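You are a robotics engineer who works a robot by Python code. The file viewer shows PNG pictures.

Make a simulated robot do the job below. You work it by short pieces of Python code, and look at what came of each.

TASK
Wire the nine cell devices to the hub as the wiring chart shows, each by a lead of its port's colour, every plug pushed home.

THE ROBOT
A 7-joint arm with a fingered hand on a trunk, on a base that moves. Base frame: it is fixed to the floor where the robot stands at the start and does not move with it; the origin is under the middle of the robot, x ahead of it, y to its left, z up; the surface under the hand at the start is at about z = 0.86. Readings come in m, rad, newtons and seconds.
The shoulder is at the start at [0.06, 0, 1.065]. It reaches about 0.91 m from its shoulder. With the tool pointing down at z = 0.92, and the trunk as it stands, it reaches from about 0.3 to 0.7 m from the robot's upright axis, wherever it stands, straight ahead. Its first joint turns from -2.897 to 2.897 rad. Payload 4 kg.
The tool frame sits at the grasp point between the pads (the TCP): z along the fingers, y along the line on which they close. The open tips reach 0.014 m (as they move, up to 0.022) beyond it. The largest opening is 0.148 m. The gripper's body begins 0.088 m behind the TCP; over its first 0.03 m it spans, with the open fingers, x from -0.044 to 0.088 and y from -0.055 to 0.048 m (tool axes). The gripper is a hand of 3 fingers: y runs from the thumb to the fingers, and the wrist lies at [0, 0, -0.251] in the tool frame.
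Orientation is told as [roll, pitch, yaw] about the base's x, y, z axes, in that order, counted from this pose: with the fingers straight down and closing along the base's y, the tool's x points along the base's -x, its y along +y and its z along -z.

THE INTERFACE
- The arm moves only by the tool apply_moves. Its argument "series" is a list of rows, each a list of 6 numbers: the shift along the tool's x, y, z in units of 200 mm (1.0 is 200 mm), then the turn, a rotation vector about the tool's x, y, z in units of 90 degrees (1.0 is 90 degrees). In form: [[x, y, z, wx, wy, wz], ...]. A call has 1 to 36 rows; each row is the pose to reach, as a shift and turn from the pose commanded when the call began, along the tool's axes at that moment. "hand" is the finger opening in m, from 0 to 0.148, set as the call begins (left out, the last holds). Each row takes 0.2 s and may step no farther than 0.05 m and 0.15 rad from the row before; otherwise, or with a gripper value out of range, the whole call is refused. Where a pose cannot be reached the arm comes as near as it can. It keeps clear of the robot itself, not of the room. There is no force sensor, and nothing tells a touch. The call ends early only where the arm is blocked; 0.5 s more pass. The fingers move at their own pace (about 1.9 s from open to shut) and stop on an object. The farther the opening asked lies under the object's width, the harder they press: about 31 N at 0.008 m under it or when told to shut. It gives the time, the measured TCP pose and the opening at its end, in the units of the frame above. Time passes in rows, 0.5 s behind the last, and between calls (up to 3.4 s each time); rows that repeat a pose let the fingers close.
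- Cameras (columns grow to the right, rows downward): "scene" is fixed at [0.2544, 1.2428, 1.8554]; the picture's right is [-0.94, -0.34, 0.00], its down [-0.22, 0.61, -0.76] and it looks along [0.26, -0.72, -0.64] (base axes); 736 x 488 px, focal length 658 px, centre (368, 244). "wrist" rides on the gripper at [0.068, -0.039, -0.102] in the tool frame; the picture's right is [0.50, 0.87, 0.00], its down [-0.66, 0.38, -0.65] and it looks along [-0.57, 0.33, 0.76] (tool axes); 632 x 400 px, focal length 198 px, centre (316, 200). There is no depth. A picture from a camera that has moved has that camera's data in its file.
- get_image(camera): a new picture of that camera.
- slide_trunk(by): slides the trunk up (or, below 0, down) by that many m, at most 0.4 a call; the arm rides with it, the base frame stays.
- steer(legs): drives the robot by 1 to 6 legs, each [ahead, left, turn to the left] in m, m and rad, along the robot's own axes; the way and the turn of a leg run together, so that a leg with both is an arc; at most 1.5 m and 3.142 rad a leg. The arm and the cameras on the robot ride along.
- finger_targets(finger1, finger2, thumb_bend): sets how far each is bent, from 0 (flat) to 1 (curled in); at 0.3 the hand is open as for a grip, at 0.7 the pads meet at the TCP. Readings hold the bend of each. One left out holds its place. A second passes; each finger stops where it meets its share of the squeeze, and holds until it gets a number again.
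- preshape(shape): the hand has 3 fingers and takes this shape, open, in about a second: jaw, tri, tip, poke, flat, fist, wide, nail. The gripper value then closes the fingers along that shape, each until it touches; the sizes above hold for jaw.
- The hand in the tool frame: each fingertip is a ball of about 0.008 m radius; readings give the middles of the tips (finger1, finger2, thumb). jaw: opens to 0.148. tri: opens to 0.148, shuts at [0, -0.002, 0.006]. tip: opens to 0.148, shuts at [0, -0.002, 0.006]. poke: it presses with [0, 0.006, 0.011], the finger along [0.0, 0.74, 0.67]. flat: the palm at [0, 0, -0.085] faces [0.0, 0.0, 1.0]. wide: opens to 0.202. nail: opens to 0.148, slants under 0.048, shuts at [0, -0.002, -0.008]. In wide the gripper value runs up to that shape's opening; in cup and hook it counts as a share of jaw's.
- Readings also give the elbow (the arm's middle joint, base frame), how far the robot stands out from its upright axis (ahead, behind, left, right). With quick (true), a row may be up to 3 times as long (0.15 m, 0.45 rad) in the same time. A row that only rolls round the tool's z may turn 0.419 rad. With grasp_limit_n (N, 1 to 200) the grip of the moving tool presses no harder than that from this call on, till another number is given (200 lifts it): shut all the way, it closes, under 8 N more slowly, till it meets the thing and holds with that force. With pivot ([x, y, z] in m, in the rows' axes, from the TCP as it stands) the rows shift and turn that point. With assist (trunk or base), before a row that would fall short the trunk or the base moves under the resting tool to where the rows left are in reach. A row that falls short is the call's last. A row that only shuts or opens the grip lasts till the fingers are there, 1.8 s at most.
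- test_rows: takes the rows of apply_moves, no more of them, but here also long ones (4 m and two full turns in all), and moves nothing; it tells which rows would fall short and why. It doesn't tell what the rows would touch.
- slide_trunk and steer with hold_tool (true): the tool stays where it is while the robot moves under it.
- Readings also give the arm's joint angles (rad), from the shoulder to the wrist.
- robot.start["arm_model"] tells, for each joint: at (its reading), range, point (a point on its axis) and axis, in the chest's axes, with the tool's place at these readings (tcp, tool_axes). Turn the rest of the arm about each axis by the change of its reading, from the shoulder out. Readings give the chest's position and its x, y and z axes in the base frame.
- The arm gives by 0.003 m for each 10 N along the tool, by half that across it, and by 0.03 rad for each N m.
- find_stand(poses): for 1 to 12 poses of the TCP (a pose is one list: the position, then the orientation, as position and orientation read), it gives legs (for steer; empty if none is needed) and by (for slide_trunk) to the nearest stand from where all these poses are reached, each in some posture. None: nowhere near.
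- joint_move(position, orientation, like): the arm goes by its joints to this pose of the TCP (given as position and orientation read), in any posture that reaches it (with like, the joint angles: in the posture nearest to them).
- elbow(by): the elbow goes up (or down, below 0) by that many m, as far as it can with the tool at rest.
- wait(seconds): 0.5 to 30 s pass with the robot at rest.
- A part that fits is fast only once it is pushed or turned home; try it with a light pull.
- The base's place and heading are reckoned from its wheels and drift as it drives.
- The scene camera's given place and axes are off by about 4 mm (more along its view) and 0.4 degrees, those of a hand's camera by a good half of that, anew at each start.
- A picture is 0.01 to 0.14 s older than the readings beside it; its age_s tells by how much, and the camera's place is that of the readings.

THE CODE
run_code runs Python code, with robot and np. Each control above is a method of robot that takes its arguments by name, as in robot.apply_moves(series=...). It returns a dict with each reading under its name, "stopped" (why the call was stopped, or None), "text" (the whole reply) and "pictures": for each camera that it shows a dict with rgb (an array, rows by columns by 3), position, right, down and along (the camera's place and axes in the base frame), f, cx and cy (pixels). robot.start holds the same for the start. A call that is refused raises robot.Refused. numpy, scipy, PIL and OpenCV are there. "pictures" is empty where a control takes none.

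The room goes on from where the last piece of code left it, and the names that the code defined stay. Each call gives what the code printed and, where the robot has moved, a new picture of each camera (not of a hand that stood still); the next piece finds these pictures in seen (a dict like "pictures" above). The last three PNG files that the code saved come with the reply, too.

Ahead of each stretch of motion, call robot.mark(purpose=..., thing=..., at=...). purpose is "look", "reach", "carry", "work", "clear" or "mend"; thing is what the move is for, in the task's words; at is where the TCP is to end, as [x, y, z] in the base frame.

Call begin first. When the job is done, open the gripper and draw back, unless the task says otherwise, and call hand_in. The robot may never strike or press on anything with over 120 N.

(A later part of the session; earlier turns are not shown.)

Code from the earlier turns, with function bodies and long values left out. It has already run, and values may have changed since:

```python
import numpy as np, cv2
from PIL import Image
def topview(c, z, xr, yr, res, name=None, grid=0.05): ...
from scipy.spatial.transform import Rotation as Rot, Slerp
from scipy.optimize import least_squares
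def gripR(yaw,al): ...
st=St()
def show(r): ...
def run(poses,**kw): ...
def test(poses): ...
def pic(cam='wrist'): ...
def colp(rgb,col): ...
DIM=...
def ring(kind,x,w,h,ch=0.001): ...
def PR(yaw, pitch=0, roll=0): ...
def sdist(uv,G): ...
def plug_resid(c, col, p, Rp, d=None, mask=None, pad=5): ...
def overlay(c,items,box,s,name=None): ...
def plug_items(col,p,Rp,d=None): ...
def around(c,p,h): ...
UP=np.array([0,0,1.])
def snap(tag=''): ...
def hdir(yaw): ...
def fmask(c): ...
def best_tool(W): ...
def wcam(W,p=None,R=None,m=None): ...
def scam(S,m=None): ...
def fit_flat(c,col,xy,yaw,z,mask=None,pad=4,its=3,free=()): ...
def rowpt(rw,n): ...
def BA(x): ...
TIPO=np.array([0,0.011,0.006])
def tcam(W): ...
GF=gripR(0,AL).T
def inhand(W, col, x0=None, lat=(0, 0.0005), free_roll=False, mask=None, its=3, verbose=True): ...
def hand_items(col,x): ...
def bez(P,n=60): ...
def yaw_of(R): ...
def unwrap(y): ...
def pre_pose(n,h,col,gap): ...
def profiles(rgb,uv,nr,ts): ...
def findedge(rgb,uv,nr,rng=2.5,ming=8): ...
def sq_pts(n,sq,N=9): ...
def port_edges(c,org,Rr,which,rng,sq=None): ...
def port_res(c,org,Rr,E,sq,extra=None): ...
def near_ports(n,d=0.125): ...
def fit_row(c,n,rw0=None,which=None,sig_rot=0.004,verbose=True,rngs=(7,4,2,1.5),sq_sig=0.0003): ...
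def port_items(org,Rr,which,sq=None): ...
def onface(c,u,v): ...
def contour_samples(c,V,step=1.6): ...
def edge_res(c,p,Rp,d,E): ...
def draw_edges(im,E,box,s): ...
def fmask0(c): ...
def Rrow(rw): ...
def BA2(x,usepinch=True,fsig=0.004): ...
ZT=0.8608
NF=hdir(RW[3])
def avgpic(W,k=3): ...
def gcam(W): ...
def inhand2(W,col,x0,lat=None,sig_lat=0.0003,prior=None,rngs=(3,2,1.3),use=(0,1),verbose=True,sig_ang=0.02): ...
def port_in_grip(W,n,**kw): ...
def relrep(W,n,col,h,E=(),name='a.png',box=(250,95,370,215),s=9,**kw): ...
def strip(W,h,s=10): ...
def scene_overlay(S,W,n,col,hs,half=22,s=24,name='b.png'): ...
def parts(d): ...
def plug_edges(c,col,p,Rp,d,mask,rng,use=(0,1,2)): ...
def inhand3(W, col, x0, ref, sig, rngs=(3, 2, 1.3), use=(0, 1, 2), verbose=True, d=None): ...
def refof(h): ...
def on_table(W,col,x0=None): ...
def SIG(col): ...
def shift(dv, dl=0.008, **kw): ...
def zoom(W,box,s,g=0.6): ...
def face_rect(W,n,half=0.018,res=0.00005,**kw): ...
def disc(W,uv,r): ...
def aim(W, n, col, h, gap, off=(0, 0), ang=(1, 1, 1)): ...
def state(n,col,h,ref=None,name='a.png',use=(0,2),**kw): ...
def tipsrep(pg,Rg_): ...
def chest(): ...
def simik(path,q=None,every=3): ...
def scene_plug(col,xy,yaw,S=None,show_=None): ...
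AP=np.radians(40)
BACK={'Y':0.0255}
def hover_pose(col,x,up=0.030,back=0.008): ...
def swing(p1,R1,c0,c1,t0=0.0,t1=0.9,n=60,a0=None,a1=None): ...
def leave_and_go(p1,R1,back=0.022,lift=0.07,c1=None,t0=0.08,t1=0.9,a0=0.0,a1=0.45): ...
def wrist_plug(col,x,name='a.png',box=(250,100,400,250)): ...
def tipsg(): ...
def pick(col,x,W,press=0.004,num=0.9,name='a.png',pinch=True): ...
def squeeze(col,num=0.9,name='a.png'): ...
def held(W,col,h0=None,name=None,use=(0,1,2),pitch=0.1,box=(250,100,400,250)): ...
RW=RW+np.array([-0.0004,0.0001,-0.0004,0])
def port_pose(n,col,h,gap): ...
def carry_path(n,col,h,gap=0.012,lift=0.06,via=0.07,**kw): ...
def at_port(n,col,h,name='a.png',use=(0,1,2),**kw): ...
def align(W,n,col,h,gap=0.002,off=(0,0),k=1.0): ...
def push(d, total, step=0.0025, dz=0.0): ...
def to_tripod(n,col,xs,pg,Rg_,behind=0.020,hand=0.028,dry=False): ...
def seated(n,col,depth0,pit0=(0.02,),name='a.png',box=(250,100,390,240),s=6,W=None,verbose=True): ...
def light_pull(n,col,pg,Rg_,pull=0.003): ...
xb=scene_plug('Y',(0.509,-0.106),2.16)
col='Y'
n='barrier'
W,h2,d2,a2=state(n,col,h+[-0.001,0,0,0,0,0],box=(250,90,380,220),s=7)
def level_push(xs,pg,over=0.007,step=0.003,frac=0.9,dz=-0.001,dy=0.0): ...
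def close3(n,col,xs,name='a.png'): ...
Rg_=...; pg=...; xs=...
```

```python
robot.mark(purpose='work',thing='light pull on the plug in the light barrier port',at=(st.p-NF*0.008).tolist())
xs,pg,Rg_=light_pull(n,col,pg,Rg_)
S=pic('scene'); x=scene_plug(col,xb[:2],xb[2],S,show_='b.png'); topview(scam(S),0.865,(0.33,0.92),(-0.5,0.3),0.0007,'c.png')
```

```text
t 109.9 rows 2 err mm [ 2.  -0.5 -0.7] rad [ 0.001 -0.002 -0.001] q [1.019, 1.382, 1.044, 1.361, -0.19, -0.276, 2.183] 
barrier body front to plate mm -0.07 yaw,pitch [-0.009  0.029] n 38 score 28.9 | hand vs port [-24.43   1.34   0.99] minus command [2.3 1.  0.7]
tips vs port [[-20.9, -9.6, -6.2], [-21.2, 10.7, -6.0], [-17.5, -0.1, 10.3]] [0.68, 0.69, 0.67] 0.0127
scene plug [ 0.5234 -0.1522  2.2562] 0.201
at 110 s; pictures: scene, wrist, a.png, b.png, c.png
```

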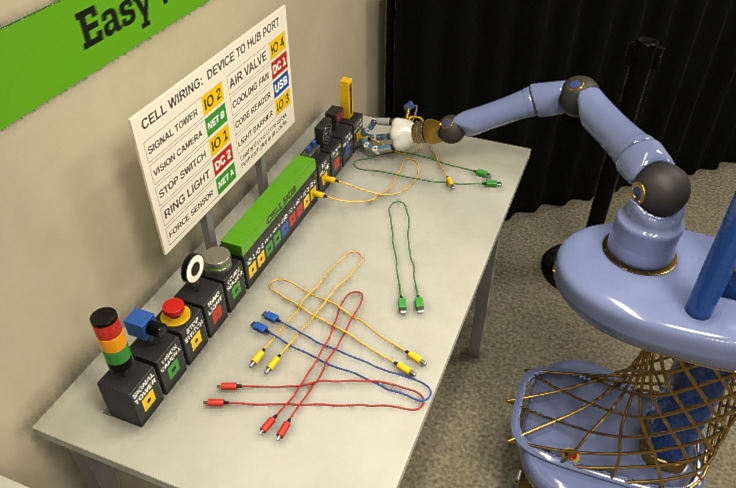

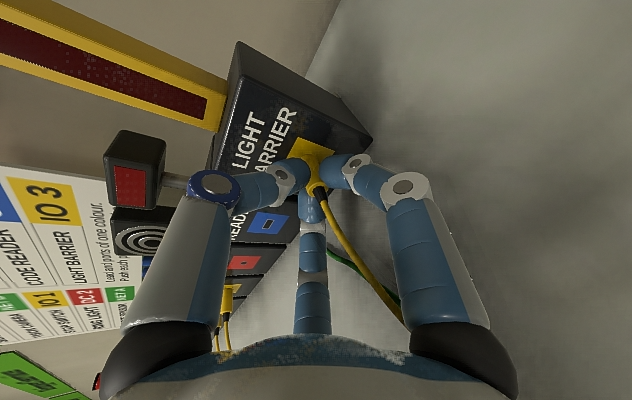

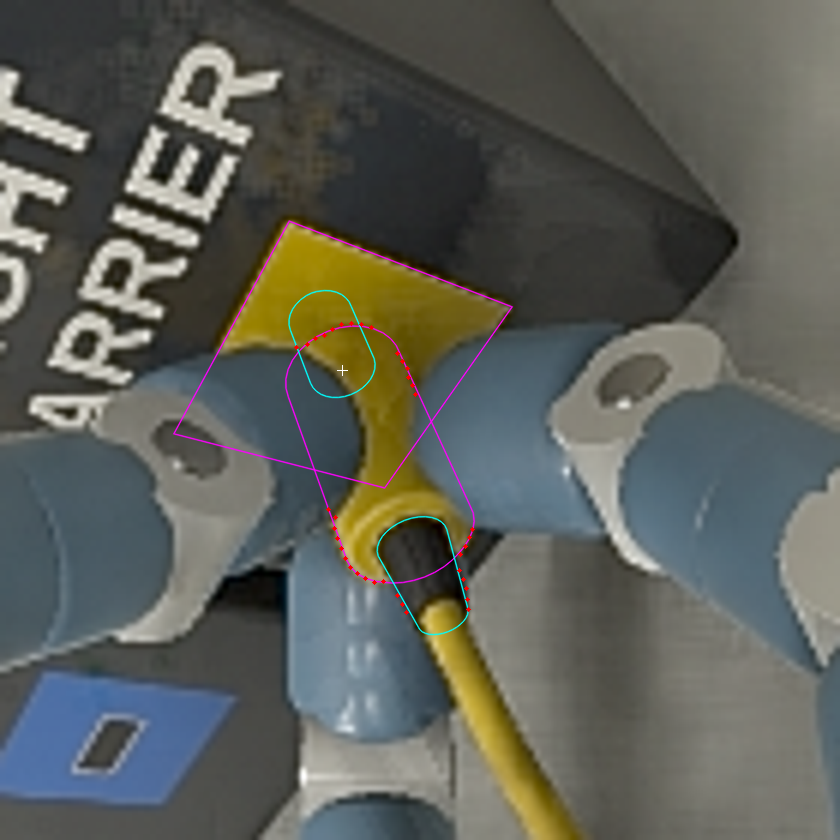

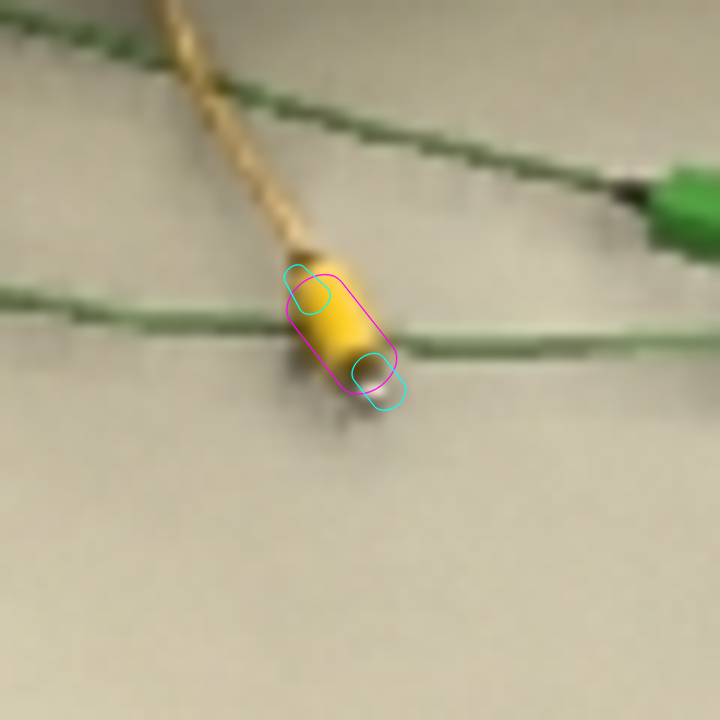

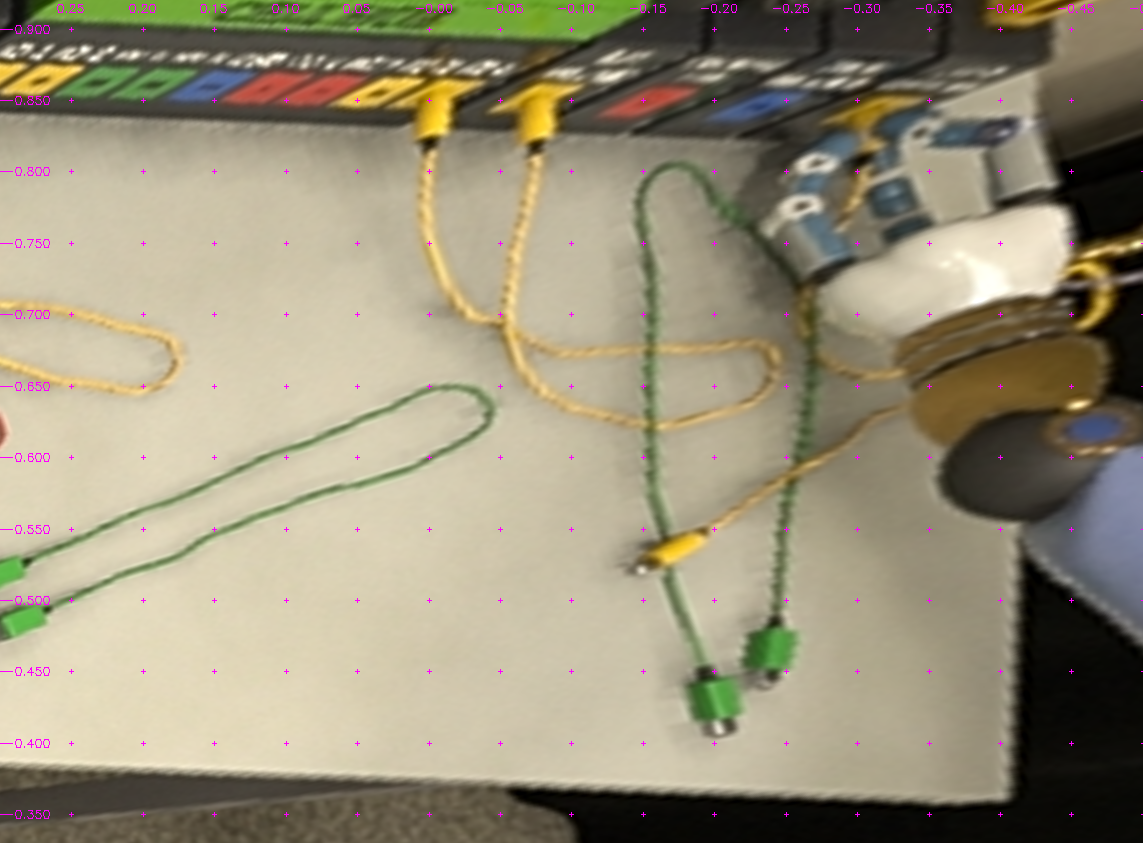

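```python
DONE=['IO4','valve','barrier']
def go_hover(col,x,frm,thing,hand=0.029,**kw):
    p1,R1=hover_pose(col,x); path=leave_and_go(p1,R1,**kw); print(len(path)); r=test(path)
    if 'every row is in reach' not in r['text']: simik(path,every=2); return False
    robot.mark(purpose='clear',thing='plug in the %s port'%frm,at=path[2][0].tolist())
    run(path[:3],hand=hand)
    robot.mark(purpose='reach',thing=thing,at=p1.tolist())
    run(path[3:])
    st.last=robot.finger_targets(thumb_bend=1.0); return True
x=np.array([0.5234,-0.150,2.15])
if go_hover(col,x,'light barrier',"other plug of the light barrier's yellow lead"):
    x,W=wrist_plug(col,x)
```

```text
23
every row is in reach
fingertips at the last pose, as now bent (base frame): [[0.549, -0.169, 0.903], [0.531, -0.18, 0.904], [0.534, -0.165, 0.915]]
t 111.8 rows 3 err mm [ 0.7  0.1 -0.7] rad [ 0.001 -0.    -0.001] q [1.086, 1.358, 1.051, 1.471, -0.19, -0.316, 2.175] 
t 116.4 rows 20 err mm [-1.5  0.3 -2.1] rad [0.001 0.002 0.002] q [0.648, 1.206, 0.454, 0.7, -0.024, 1.868, 0.646] 
vs cmd: cam [-3.2  1.2 -1.9] [ 0.001  -0.0008 -0.0008] read [-1.4  0.2 -1.7] [0.0002 0.0013 0.0014] fk [-2.   0.  -0.2] [ 0.0006  0.0001 -0.0007]
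wrist plug [ 0.524  -0.1483  2.0564] 0.114 edges [ 0.5242 -0.1488  2.081 ] 65 0.32
at 118 s; pictures: scene, wrist, a.png
```

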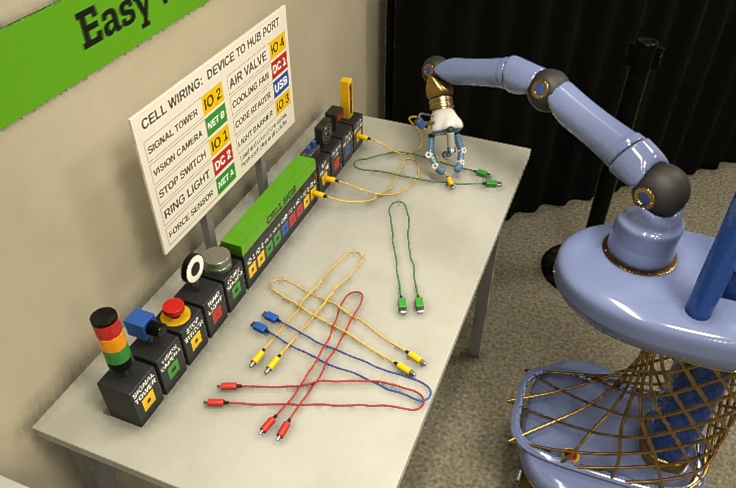

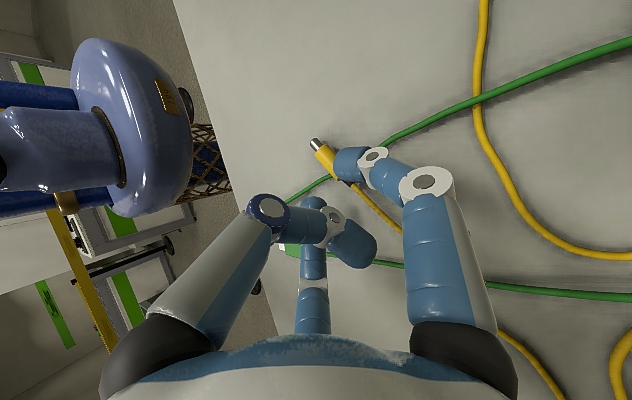

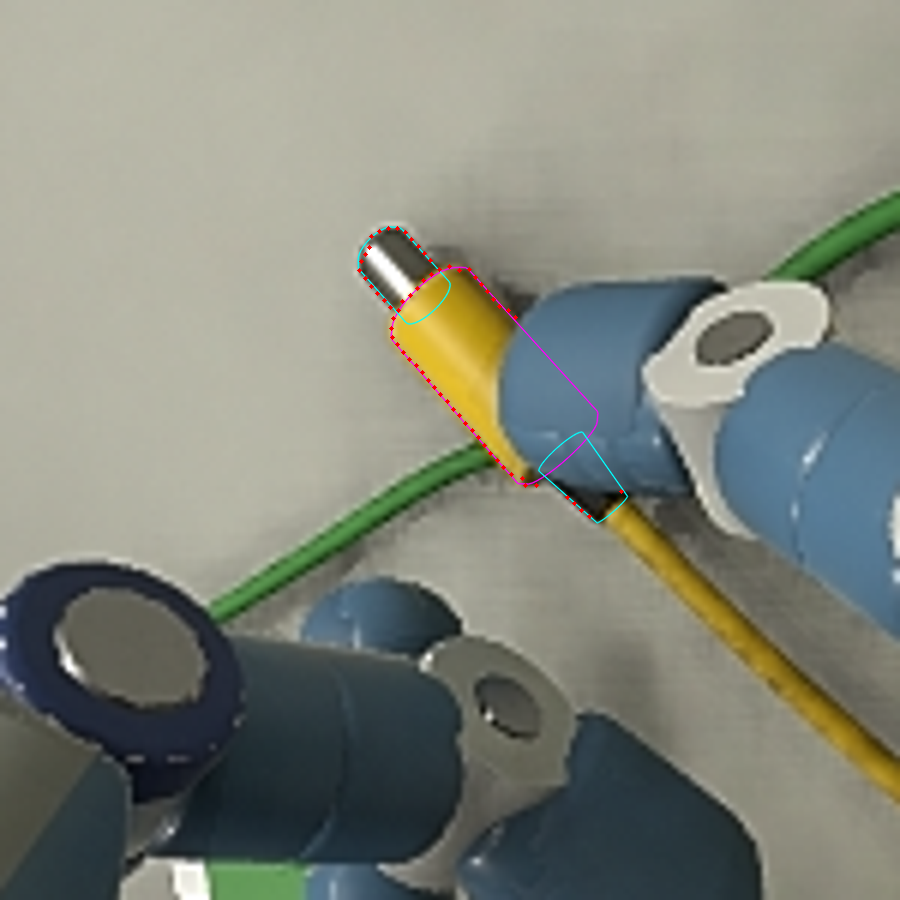

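```python
def backp(c,uv,z):
    uv=np.atleast_2d(uv).astype(float); d=((uv[:,0]-c['cx'])/c['f'])[:,None]*c['right']+((uv[:,1]-c['cy'])/c['f'])[:,None]*c['down']+c['along']
    return c['position']+d*((z-c['position'][2])/d[:,2])[:,None]
def tilted_plug(W,col,x,pit0=(-0.2,-0.1,0),name='a.png',box=(250,100,400,250),zfree=False):
    c=wcam(W); m=fmask0(c); d=DIM[col]; r_=d['h']/2
    un=lambda x:(np.r_[x[:2],ZT+r_*np.cos(x[3])+max(0,d['L']*np.sin(x[3]))+x[4]],PR(x[2],x[3]),d)
    for p0 in pit0:
        xe=np.r_[x[:3],0,0]; E=plug_edges(c,col,*un(xe),m,2); xe[3]=p0
        for rng in(0,2,1.3):
            if rng: E=plug_edges(c,col,*un(xe),m,rng)
            s=least_squares(lambda x:np.r_[edge_res(c,*un(x),E)/0.3,(x[3]-p0)/0.1,x[4]/(0.003 if zfree else 0.0002)],xe,x_scale=[1e-3,1e-3,.03,.03,1e-3],loss='soft_l1'); xe=s.x
        print(p0,xe.round(4),len(E),edge_res(c,*un(xe),E).std().round(3),np.sqrt(np.diag(np.linalg.inv(s.jac.T@s.jac))).round(4))
    Image.fromarray(draw_edges(overlay(c,plug_items(col,*un(xe)),box,6),E,box,6)).save(name)
    return xe,un(xe)
xt,(pp,Rp,_)=tilted_plug(W,col,x,pit0=(0,-0.1,-0.2))
c=wcam(W); g=colp(c['rgb'],'G')>0.6; vs,us=np.nonzero(g); P=backp(c,np.c_[us+.5,vs+.5],ZT+0.002)
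L=(P-pp)@PR(xt[2])
for lo in np.arange(-0.07,0.06,0.01):
    k=(L[:,1]>lo)&(L[:,1]<lo+0.01)&(abs(L[:,0]+0.02)<0.03)
    if k.sum(): print(round(lo+0.005,3),k.sum(),np.percentile(L[k,0],[10,50,90]).round(4))
S=pic('scene'); S['rgb']=np.mean([pic('scene')['rgb'] for _ in range(5)],0).round().astype(np.uint8); cs=scam(S)
overlay(cs,plug_items(col,pp+[-0.001,-0.0022,0],Rp),around(cs,pp,25),16,'b.png');
```

```text
0 [ 0.5242 -0.1489  2.0986 -0.0404 -0.    ] 65 0.292 [0.0001 0.0001 0.0102 0.0203 0.0002]
-0.1 [ 0.5242 -0.1489  2.1006 -0.0455 -0.    ] 64 0.291 [0.0002 0.0001 0.0102 0.0204 0.0002]
-0.2 [ 0.5242 -0.1489  2.1015 -0.0474 -0.    ] 64 0.293 [0.0002 0.0001 0.0104 0.0207 0.0002]
-0.065 136 [-0.0471 -0.0448 -0.0427]
-0.055 114 [-0.0431 -0.0409 -0.0386]
-0.045 95 [-0.0386 -0.0365 -0.0343]
-0.035 50 [-0.0355 -0.0339 -0.0324]
0.015 35 [-0.0187 -0.0168 -0.0149]
0.025 36 [-0.0154 -0.0136 -0.0117]
0.035 35 [-0.0125 -0.0107 -0.009 ]
0.045 31 [-0.0096 -0.008  -0.0062]
0.055 29 [-0.007  -0.005  -0.0031]
at 118 s; pictures: a.png, b.png
```

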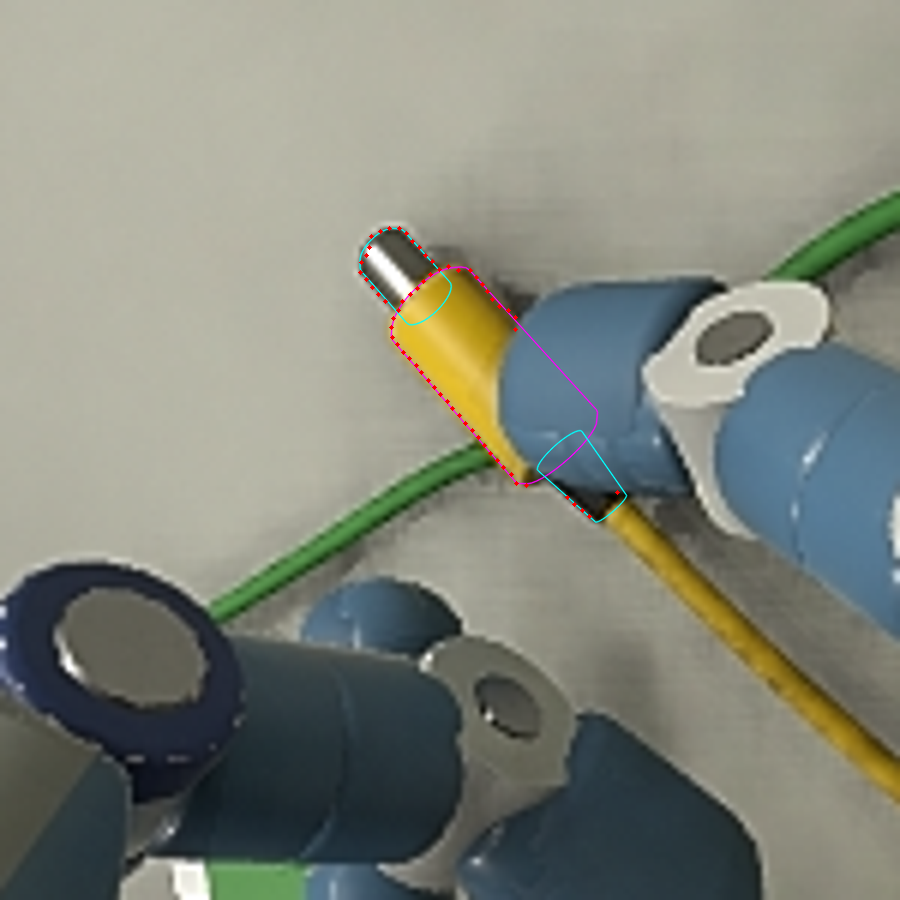

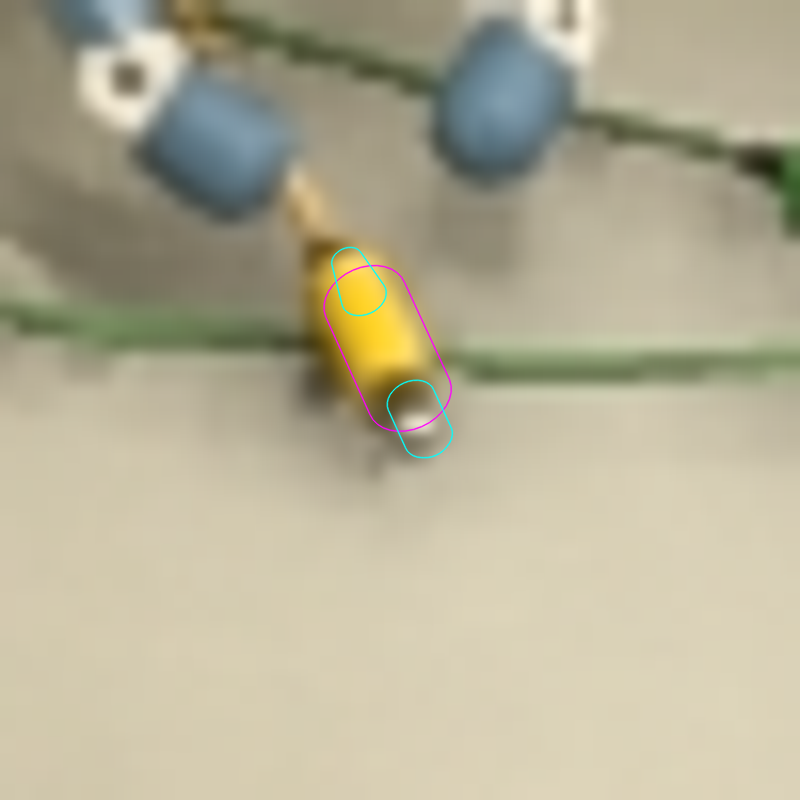

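```python
xt,(pp,Rp,_)=tilted_plug(W,col,x,pit0=(0,-0.1),zfree=True)
d=DIM[col]
def two_view(W,S,col,x,bias=np.array([-0.001,-0.0022,0])):
    c=wcam(W); m=fmask0(c); cs=scam(S); d=DIM[col]
    un=lambda x:(x[:3],PR(x[3],x[4]),d); xe=np.r_[x[:2],ZT+d['h']/2,x[2],0,0,0]
    for rng in(2,1.5,1.3):
        E=plug_edges(c,col,*un(xe),m,rng); fn=plug_resid(cs,col,xe[:3]+bias,PR(xe[3],xe[4]),d,mask=fmask(cs),pad=3)
        s=least_squares(lambda x:np.r_[edge_res(c,*un(x),E)/0.6,fn(x[:3]+bias+np.r_[x[5:7],0],PR(x[3],x[4]),d)/0.3,x[5:7]/0.0005],xe,x_scale=[1e-3]*3+[.03,.03,1e-3,1e-3],loss='soft_l1'); xe=s.x
    print((xe-[0,0,ZT,0,0,0,0]).round(4),np.sqrt(np.diag(np.linalg.inv(s.jac.T@s.jac))).round(4))
    overlay(cs,plug_items(col,xe[:3]+bias,PR(xe[3],xe[4])),around(cs,xe[:3],25),16,'b.png')
    return xe
xe=two_view(W,S,col,x)
```

```text
0 [ 0.524  -0.1488  2.0965 -0.0386 -0.0004] 64 0.284 [0.0007 0.0002 0.0115 0.0212 0.001 ]
-0.1 [ 0.5241 -0.1489  2.0989 -0.0431 -0.0003] 64 0.287 [0.0007 0.0002 0.0116 0.0214 0.001 ]
[ 0.5248 -0.1492  0.0077  2.1293 -0.0944  0.0015  0.0005] [0.0005 0.0002 0.0008 0.016  0.0309 0.0007 0.0008]
at 118 s; pictures: a.png, b.png
```

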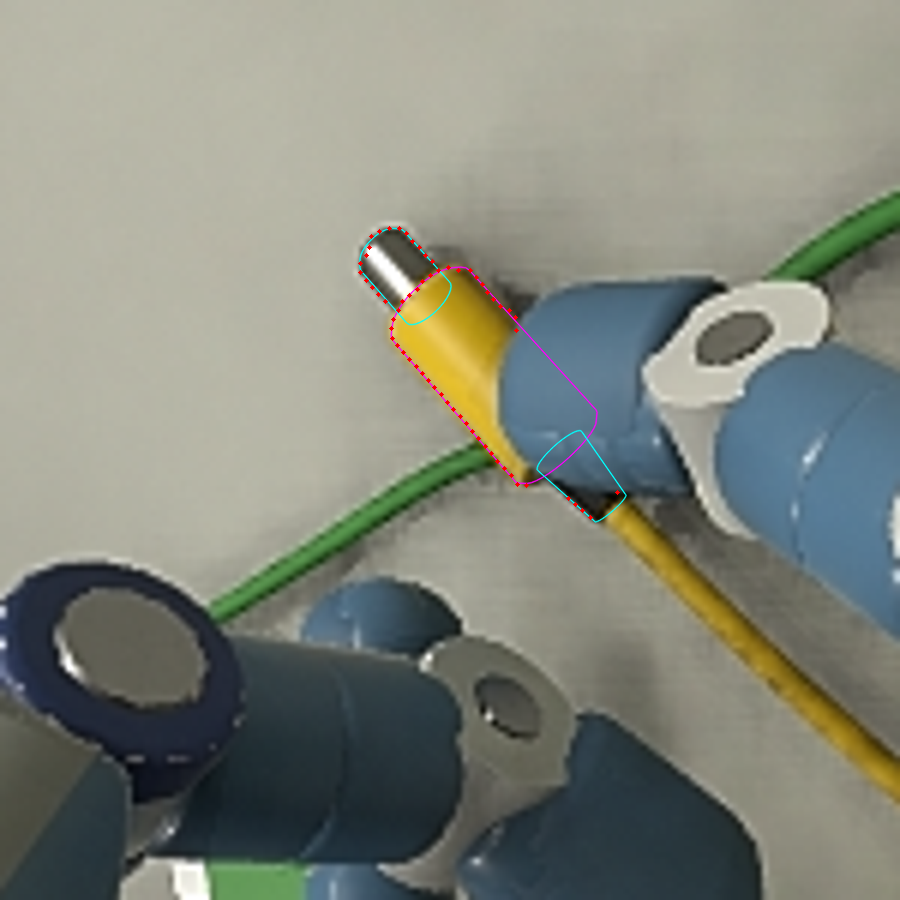

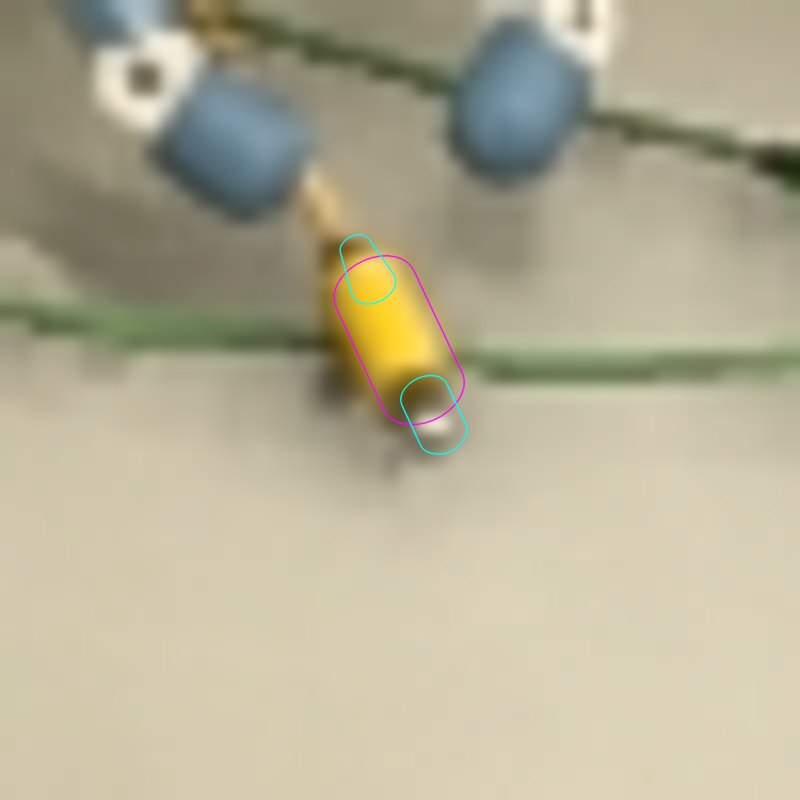

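```python
x=np.array([0.5247,-0.1491,2.125])
robot.mark(purpose='reach',thing="other plug of the light barrier's yellow lead",at=(np.r_[x[:2],ZT+0.0075]-BACK[col]*hdir(x[2])-gripR(x[2],AP)@TIPO).tolist())
h=pick(col,x,W,press=0.0072,num=0.9)
def lifted(h,dp=0.1):
    # the cord's weight tips the plug's nose up about the pinch
    c=h[:3]-0.022*PR(*h[3:])[:,0]; a=h[3:]+[0,dp,0]; return np.r_[c+0.022*PR(*a)[:,0],a]
n='IO3'; hl=lifted(h); path=carry_path(n,col,hl); print(n,len(path)); test(path); simik(path,every=4)
```

```text
t 119.1 rows 5 err mm [ 0.8 -1.4  1.7] rad [ 0.001 -0.002 -0.002] q [0.654, 1.222, 0.445, 0.761, -0.014, 1.782, 0.653] 
tips open [[-4.9, -18.9, -10.3], [-3.8, 19.5, -11.5]] [0.63, 0.62, 1.0]
tips shut [[-4.5, 11.1, 13.9], [-2.0, 4.6, -3.8]] [0.83, 0.71, 1.0]
vs cmd: cam [0.4 0.1 0.3] [ 0.0023  0.001  -0.0018] read [ 1.5 -0.4 -1.3] [ 0.0005  0.0027 -0.0026] fk [ 0.8 -1.1  0.5] [0.0008 0.0016 0.0006]
tips above table 23.2
in hand mm [12.16  8.32 22.82] ypr [ 0.011  0.547 -0.   ] sd [0.71 0.57 0.75] [0.018 0.03  0.001] n 17 rms 0.6
pinch behind front 15.4 tips above axis -8.4
axis at the pinch above table 29.4
IO3 20
would fall short: row 18, 19, 20 (row 18: joint 7 at its end (1 is at the shoulder); short by 0.027 m and 0.122 rad; no clear posture reaches the last pose from here; it does with the base 0.2 m ahead and 0.0 to the left; it does with the tool turned by [-0.017, -0.524, 0.0] rad about the base axes; with assist the robot looks for a place from which the rows are in reach)
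fingertips at the last pose, as now bent (base frame): [[0.791, 0.085, 0.902], [0.782, 0.08, 0.886], [0.756, 0.075, 0.927]]
0 [0.66 1.18 0.45 0.8  0.   1.78 0.69] 0.0
4 [0.68 0.87 0.42 1.24 0.18 1.3  1.11] 0.0
8 [0.46 0.71 0.29 1.43 0.22 0.94 1.67] 0.0
12 [0.09 0.77 0.04 1.27 0.13 0.92 2.41] 0.0
16 [-0.27  1.36 -1.2   0.41  1.16  1.55  2.92] 0.0022
19 [-0.37  1.47 -1.58  0.58  1.57  1.53  2.92] 0.0613
at 121 s; pictures: scene, wrist, a.png
```

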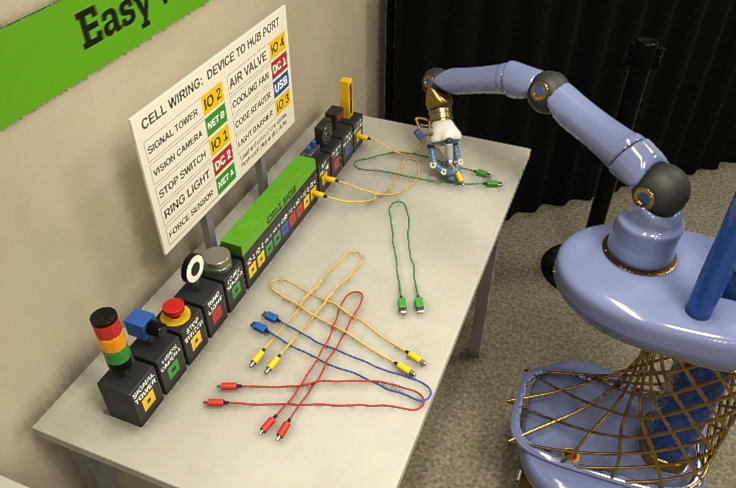

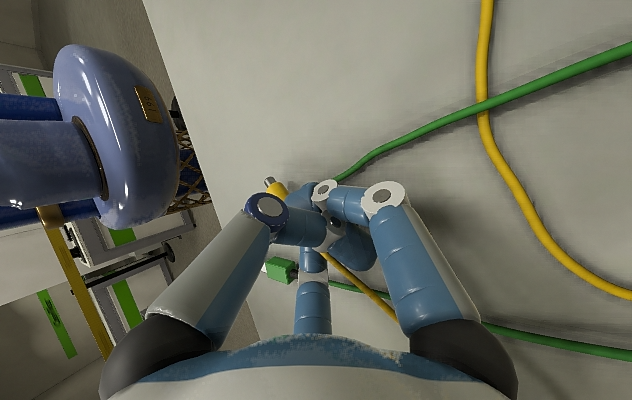

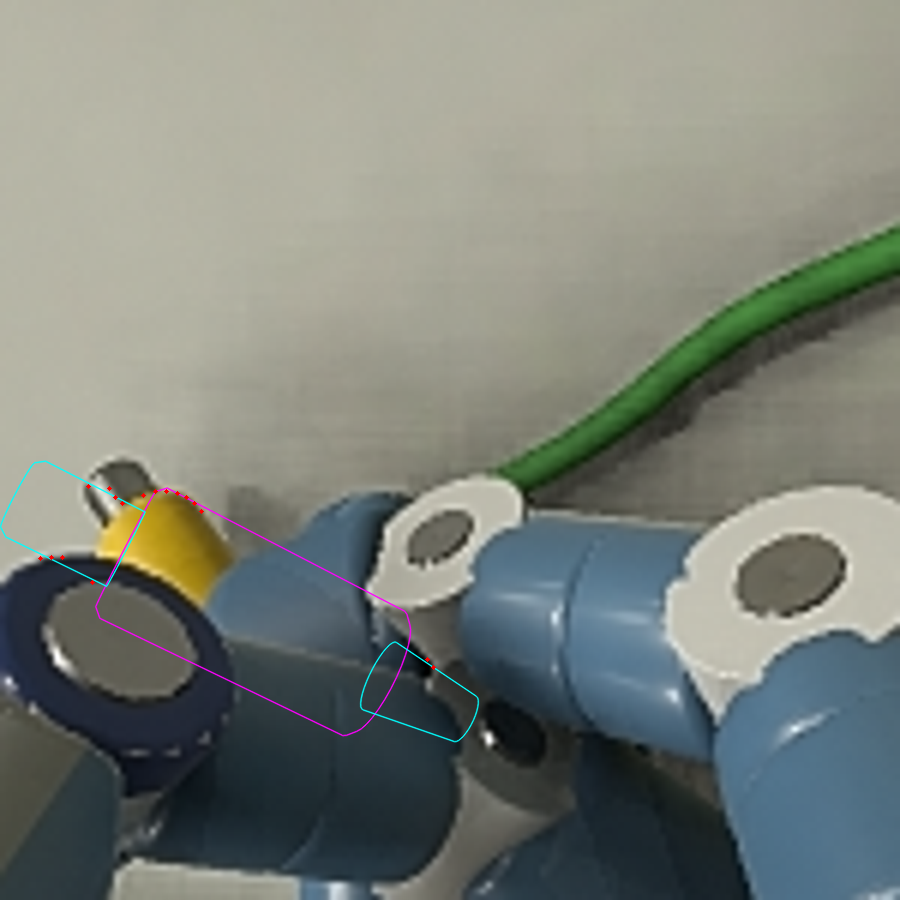

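```python
S=pic('scene'); S['rgb']=np.mean([pic('scene')['rgb'] for _ in range(5)],0).round().astype(np.uint8)
Image.fromarray(S['rgb'][140:200,415:510]).resize((1330,840),Image.BICUBIC).save('a.png')
W=avgpic(snap(),2); Image.fromarray(W['rgb'][140:340,220:460]).resize((1200,1000),Image.BICUBIC).save('b.png')
```

```text
vs cmd: cam [0.4 0.1 0.3] [ 0.0023  0.001  -0.0018] read [ 1.5 -0.4 -1.3] [ 0.0005  0.0027 -0.0026] fk [ 0.8 -1.1  0.5] [0.0008 0.0016 0.0006]
at 121 s; pictures: a.png, b.png
```

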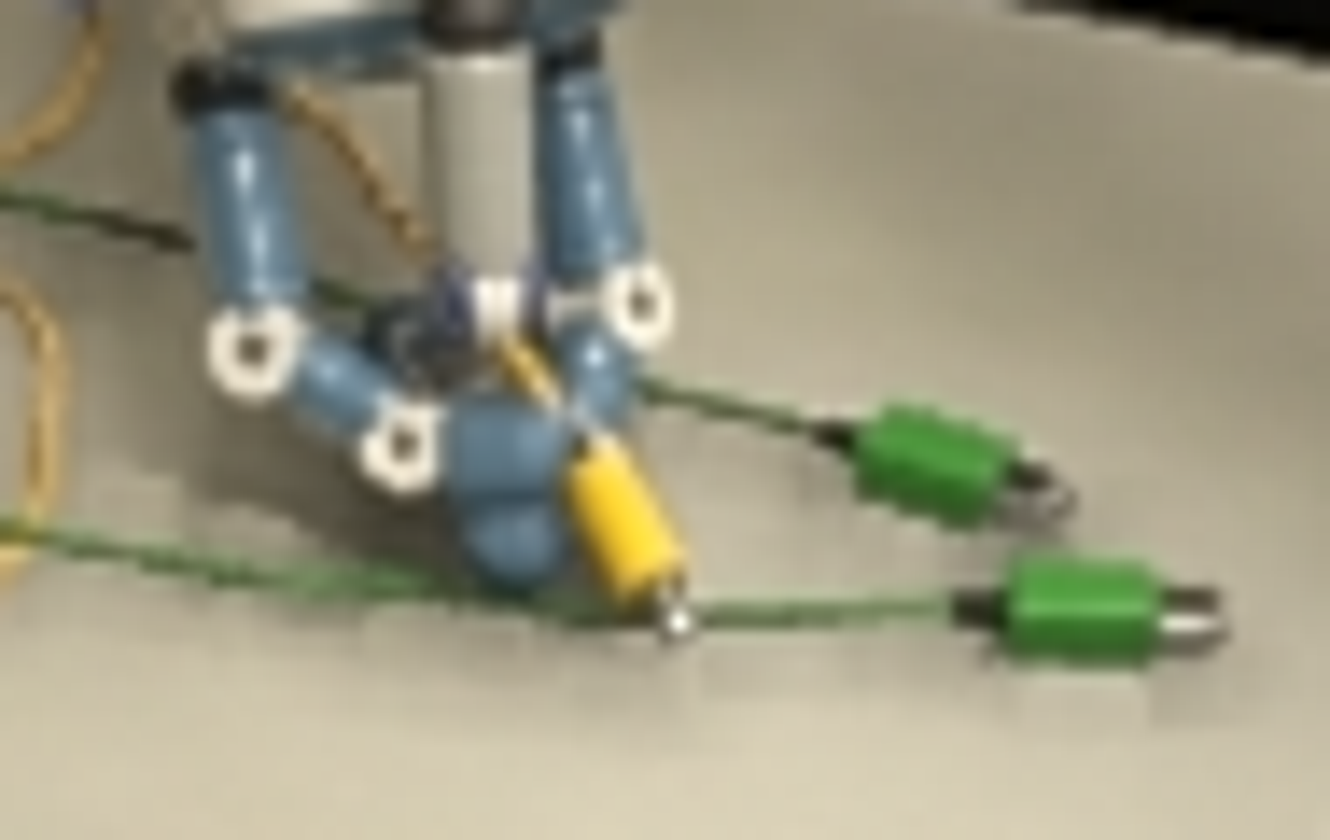

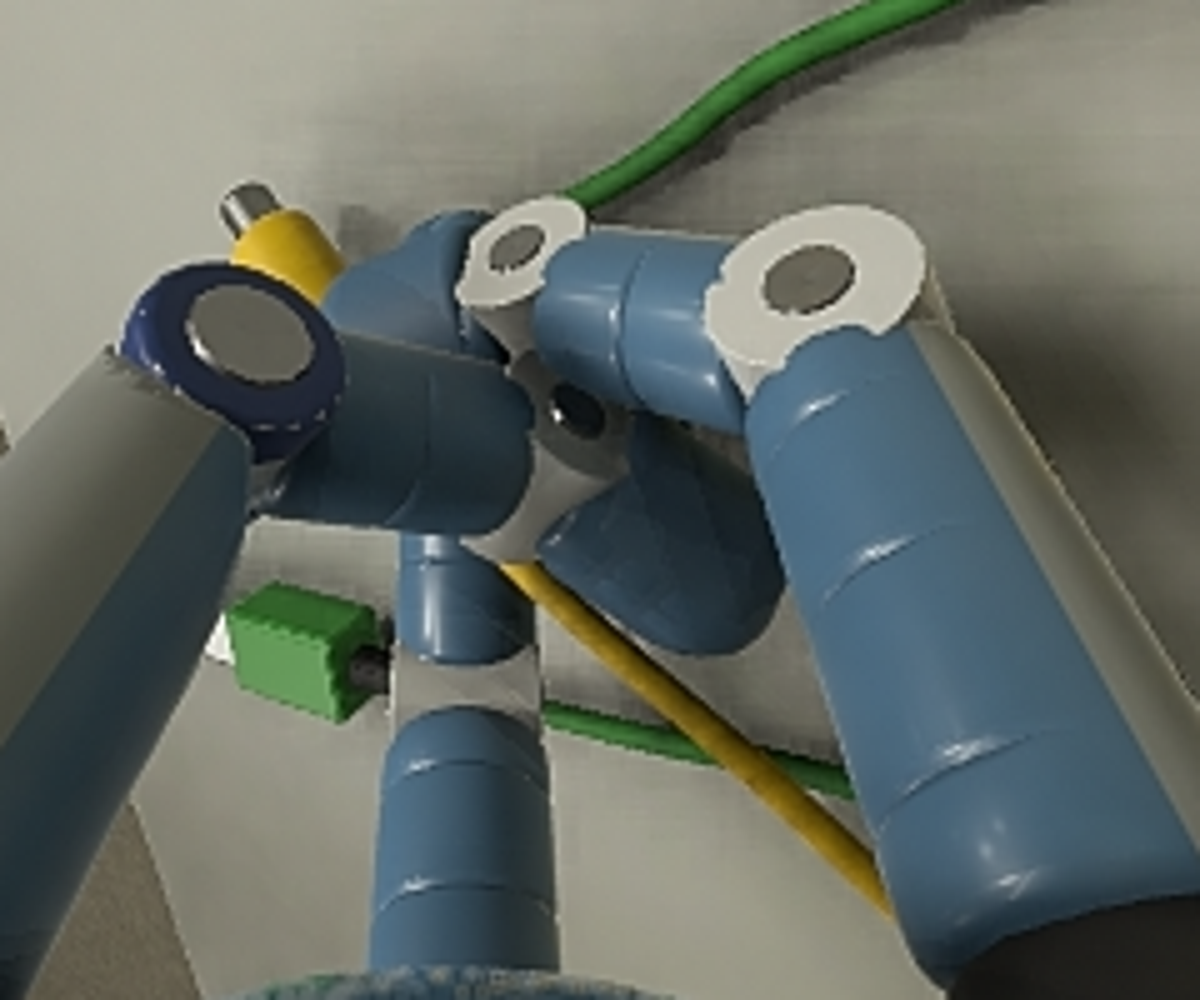

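```python
robot.mark(purpose='mend',thing="let the yellow plug settle back on the table",at=st.p.tolist())
st.last=robot.finger_targets(finger1=0.6,finger2=0.55); print((tipsg()*1e3).round(1))
S=pic('scene'); S['rgb']=np.mean([pic('scene')['rgb'] for _ in range(5)],0).round().astype(np.uint8)
Image.fromarray(S['rgb'][140:200,415:510]).resize((1330,840),Image.BICUBIC).save('a.png')
W=avgpic(snap(),2); Image.fromarray(W['rgb'][120:320,220:460]).resize((1200,1000),Image.BICUBIC).save('b.png')
```

```text
[[ -5.  -21.1 -12.3]
 [ -9.9  32.2 -14.1]
 [-46.1   0.4  12.6]]
vs cmd: cam [0.4 0.9 3.5] [-0.0009  0.0031 -0.0029] read [0.9 1.1 2.6] [-0.0017  0.0025 -0.0036] fk [0.8 0.6 3.4] [-0.0002  0.0036 -0.0011]
at 122 s; pictures: scene, wrist, a.png, b.png
```

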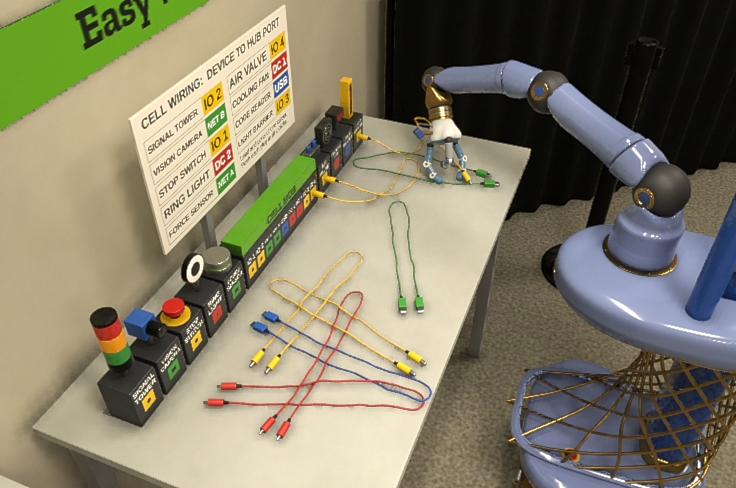

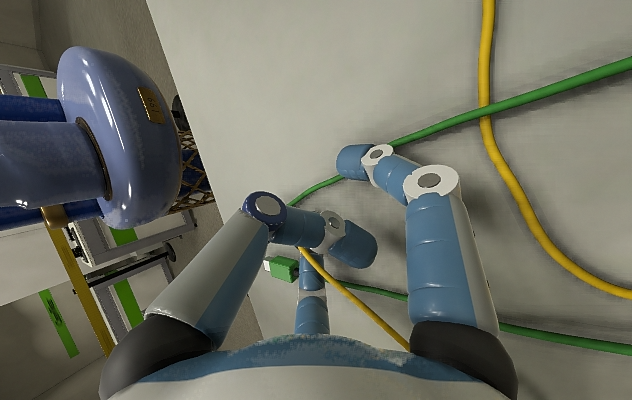

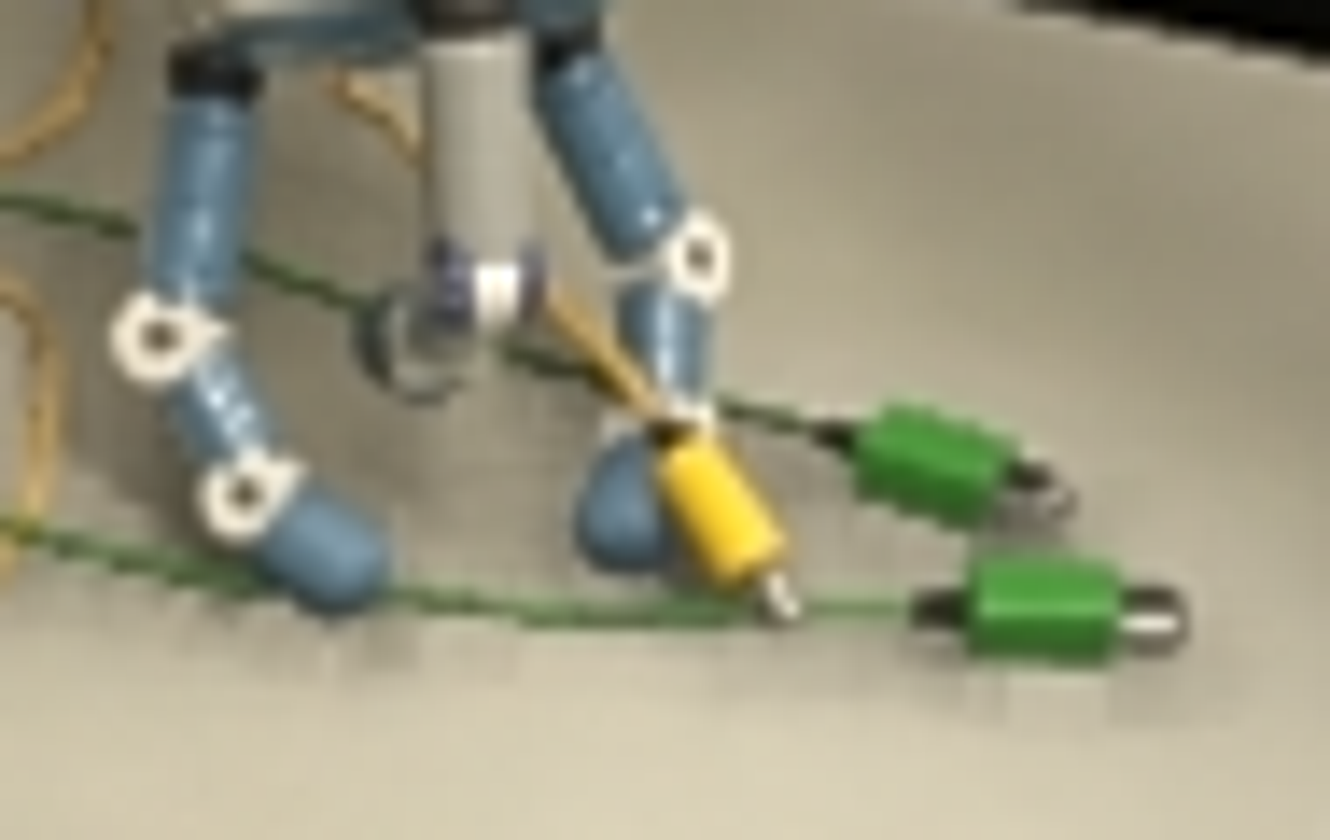

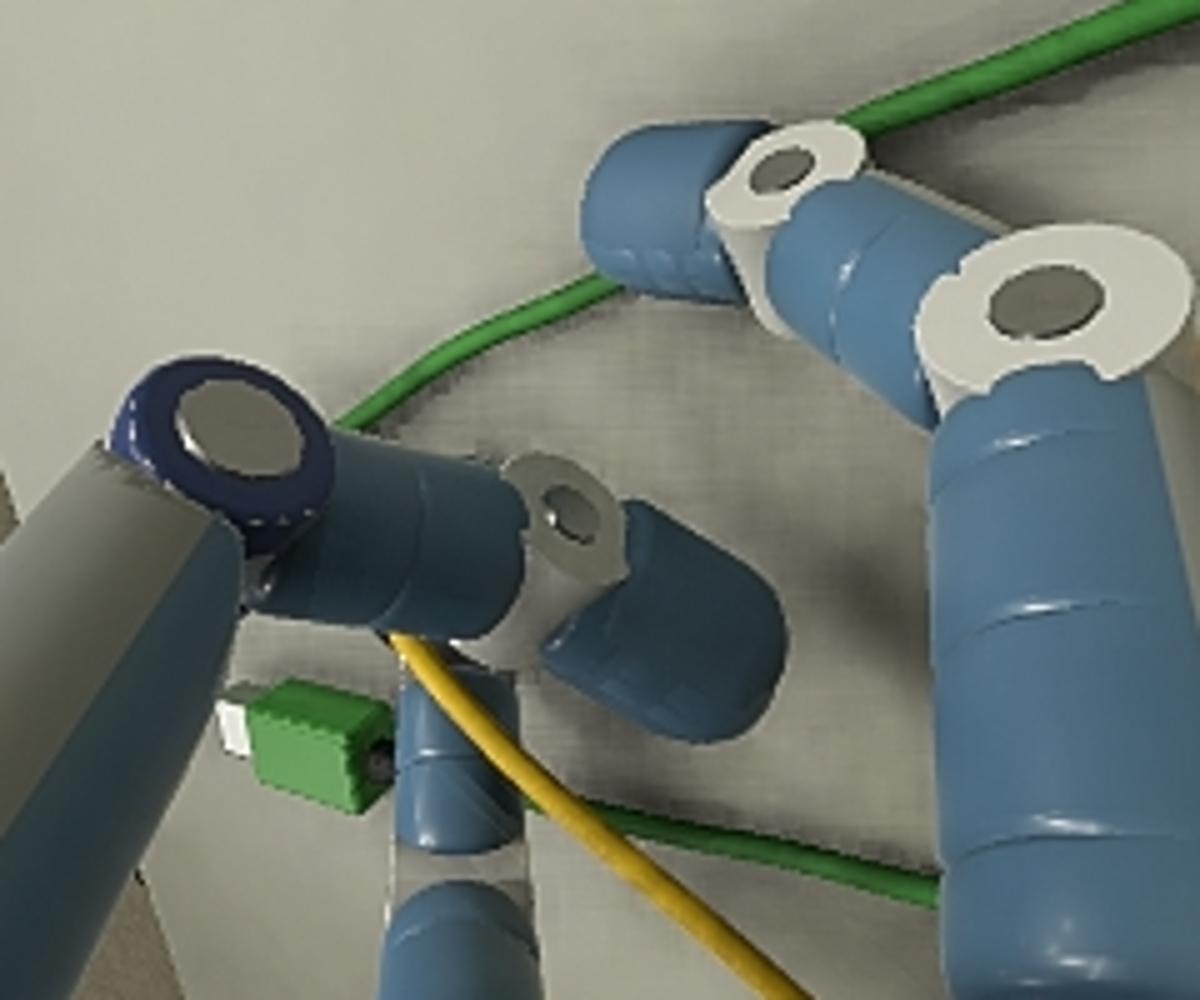

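```python
yw=yaw_of(st.R); f_=hdir(yw); l_=hdir(yw+np.pi/2)
p0=st.p.copy(); p1=p0+0.013*UP+0.04*f_-0.035*l_
robot.mark(purpose='mend',thing="set the yellow plug down on the bare table",at=p1.tolist())
run([(p0+0.009*UP+0.001*f_,st.R),(p0+0.013*UP+0.012*f_-0.008*l_,st.R),(p0+0.013*UP+0.028*f_-0.022*l_,st.R),(p1,st.R)])
S=pic('scene'); S['rgb']=np.mean([pic('scene')['rgb'] for _ in range(5)],0).round().astype(np.uint8)
Image.fromarray(S['rgb'][145:205,405:500]).resize((1330,840),Image.BICUBIC).save('a.png')
```

```text
t 123.3 rows 4 err mm [ 0.7  0.1 -1.1] rad [-0.002  0.002 -0.004] q [0.609, 1.134, 0.463, 0.918, 0.03, 1.688, 0.731]
at 124 s; pictures: scene, wrist, a.png
```

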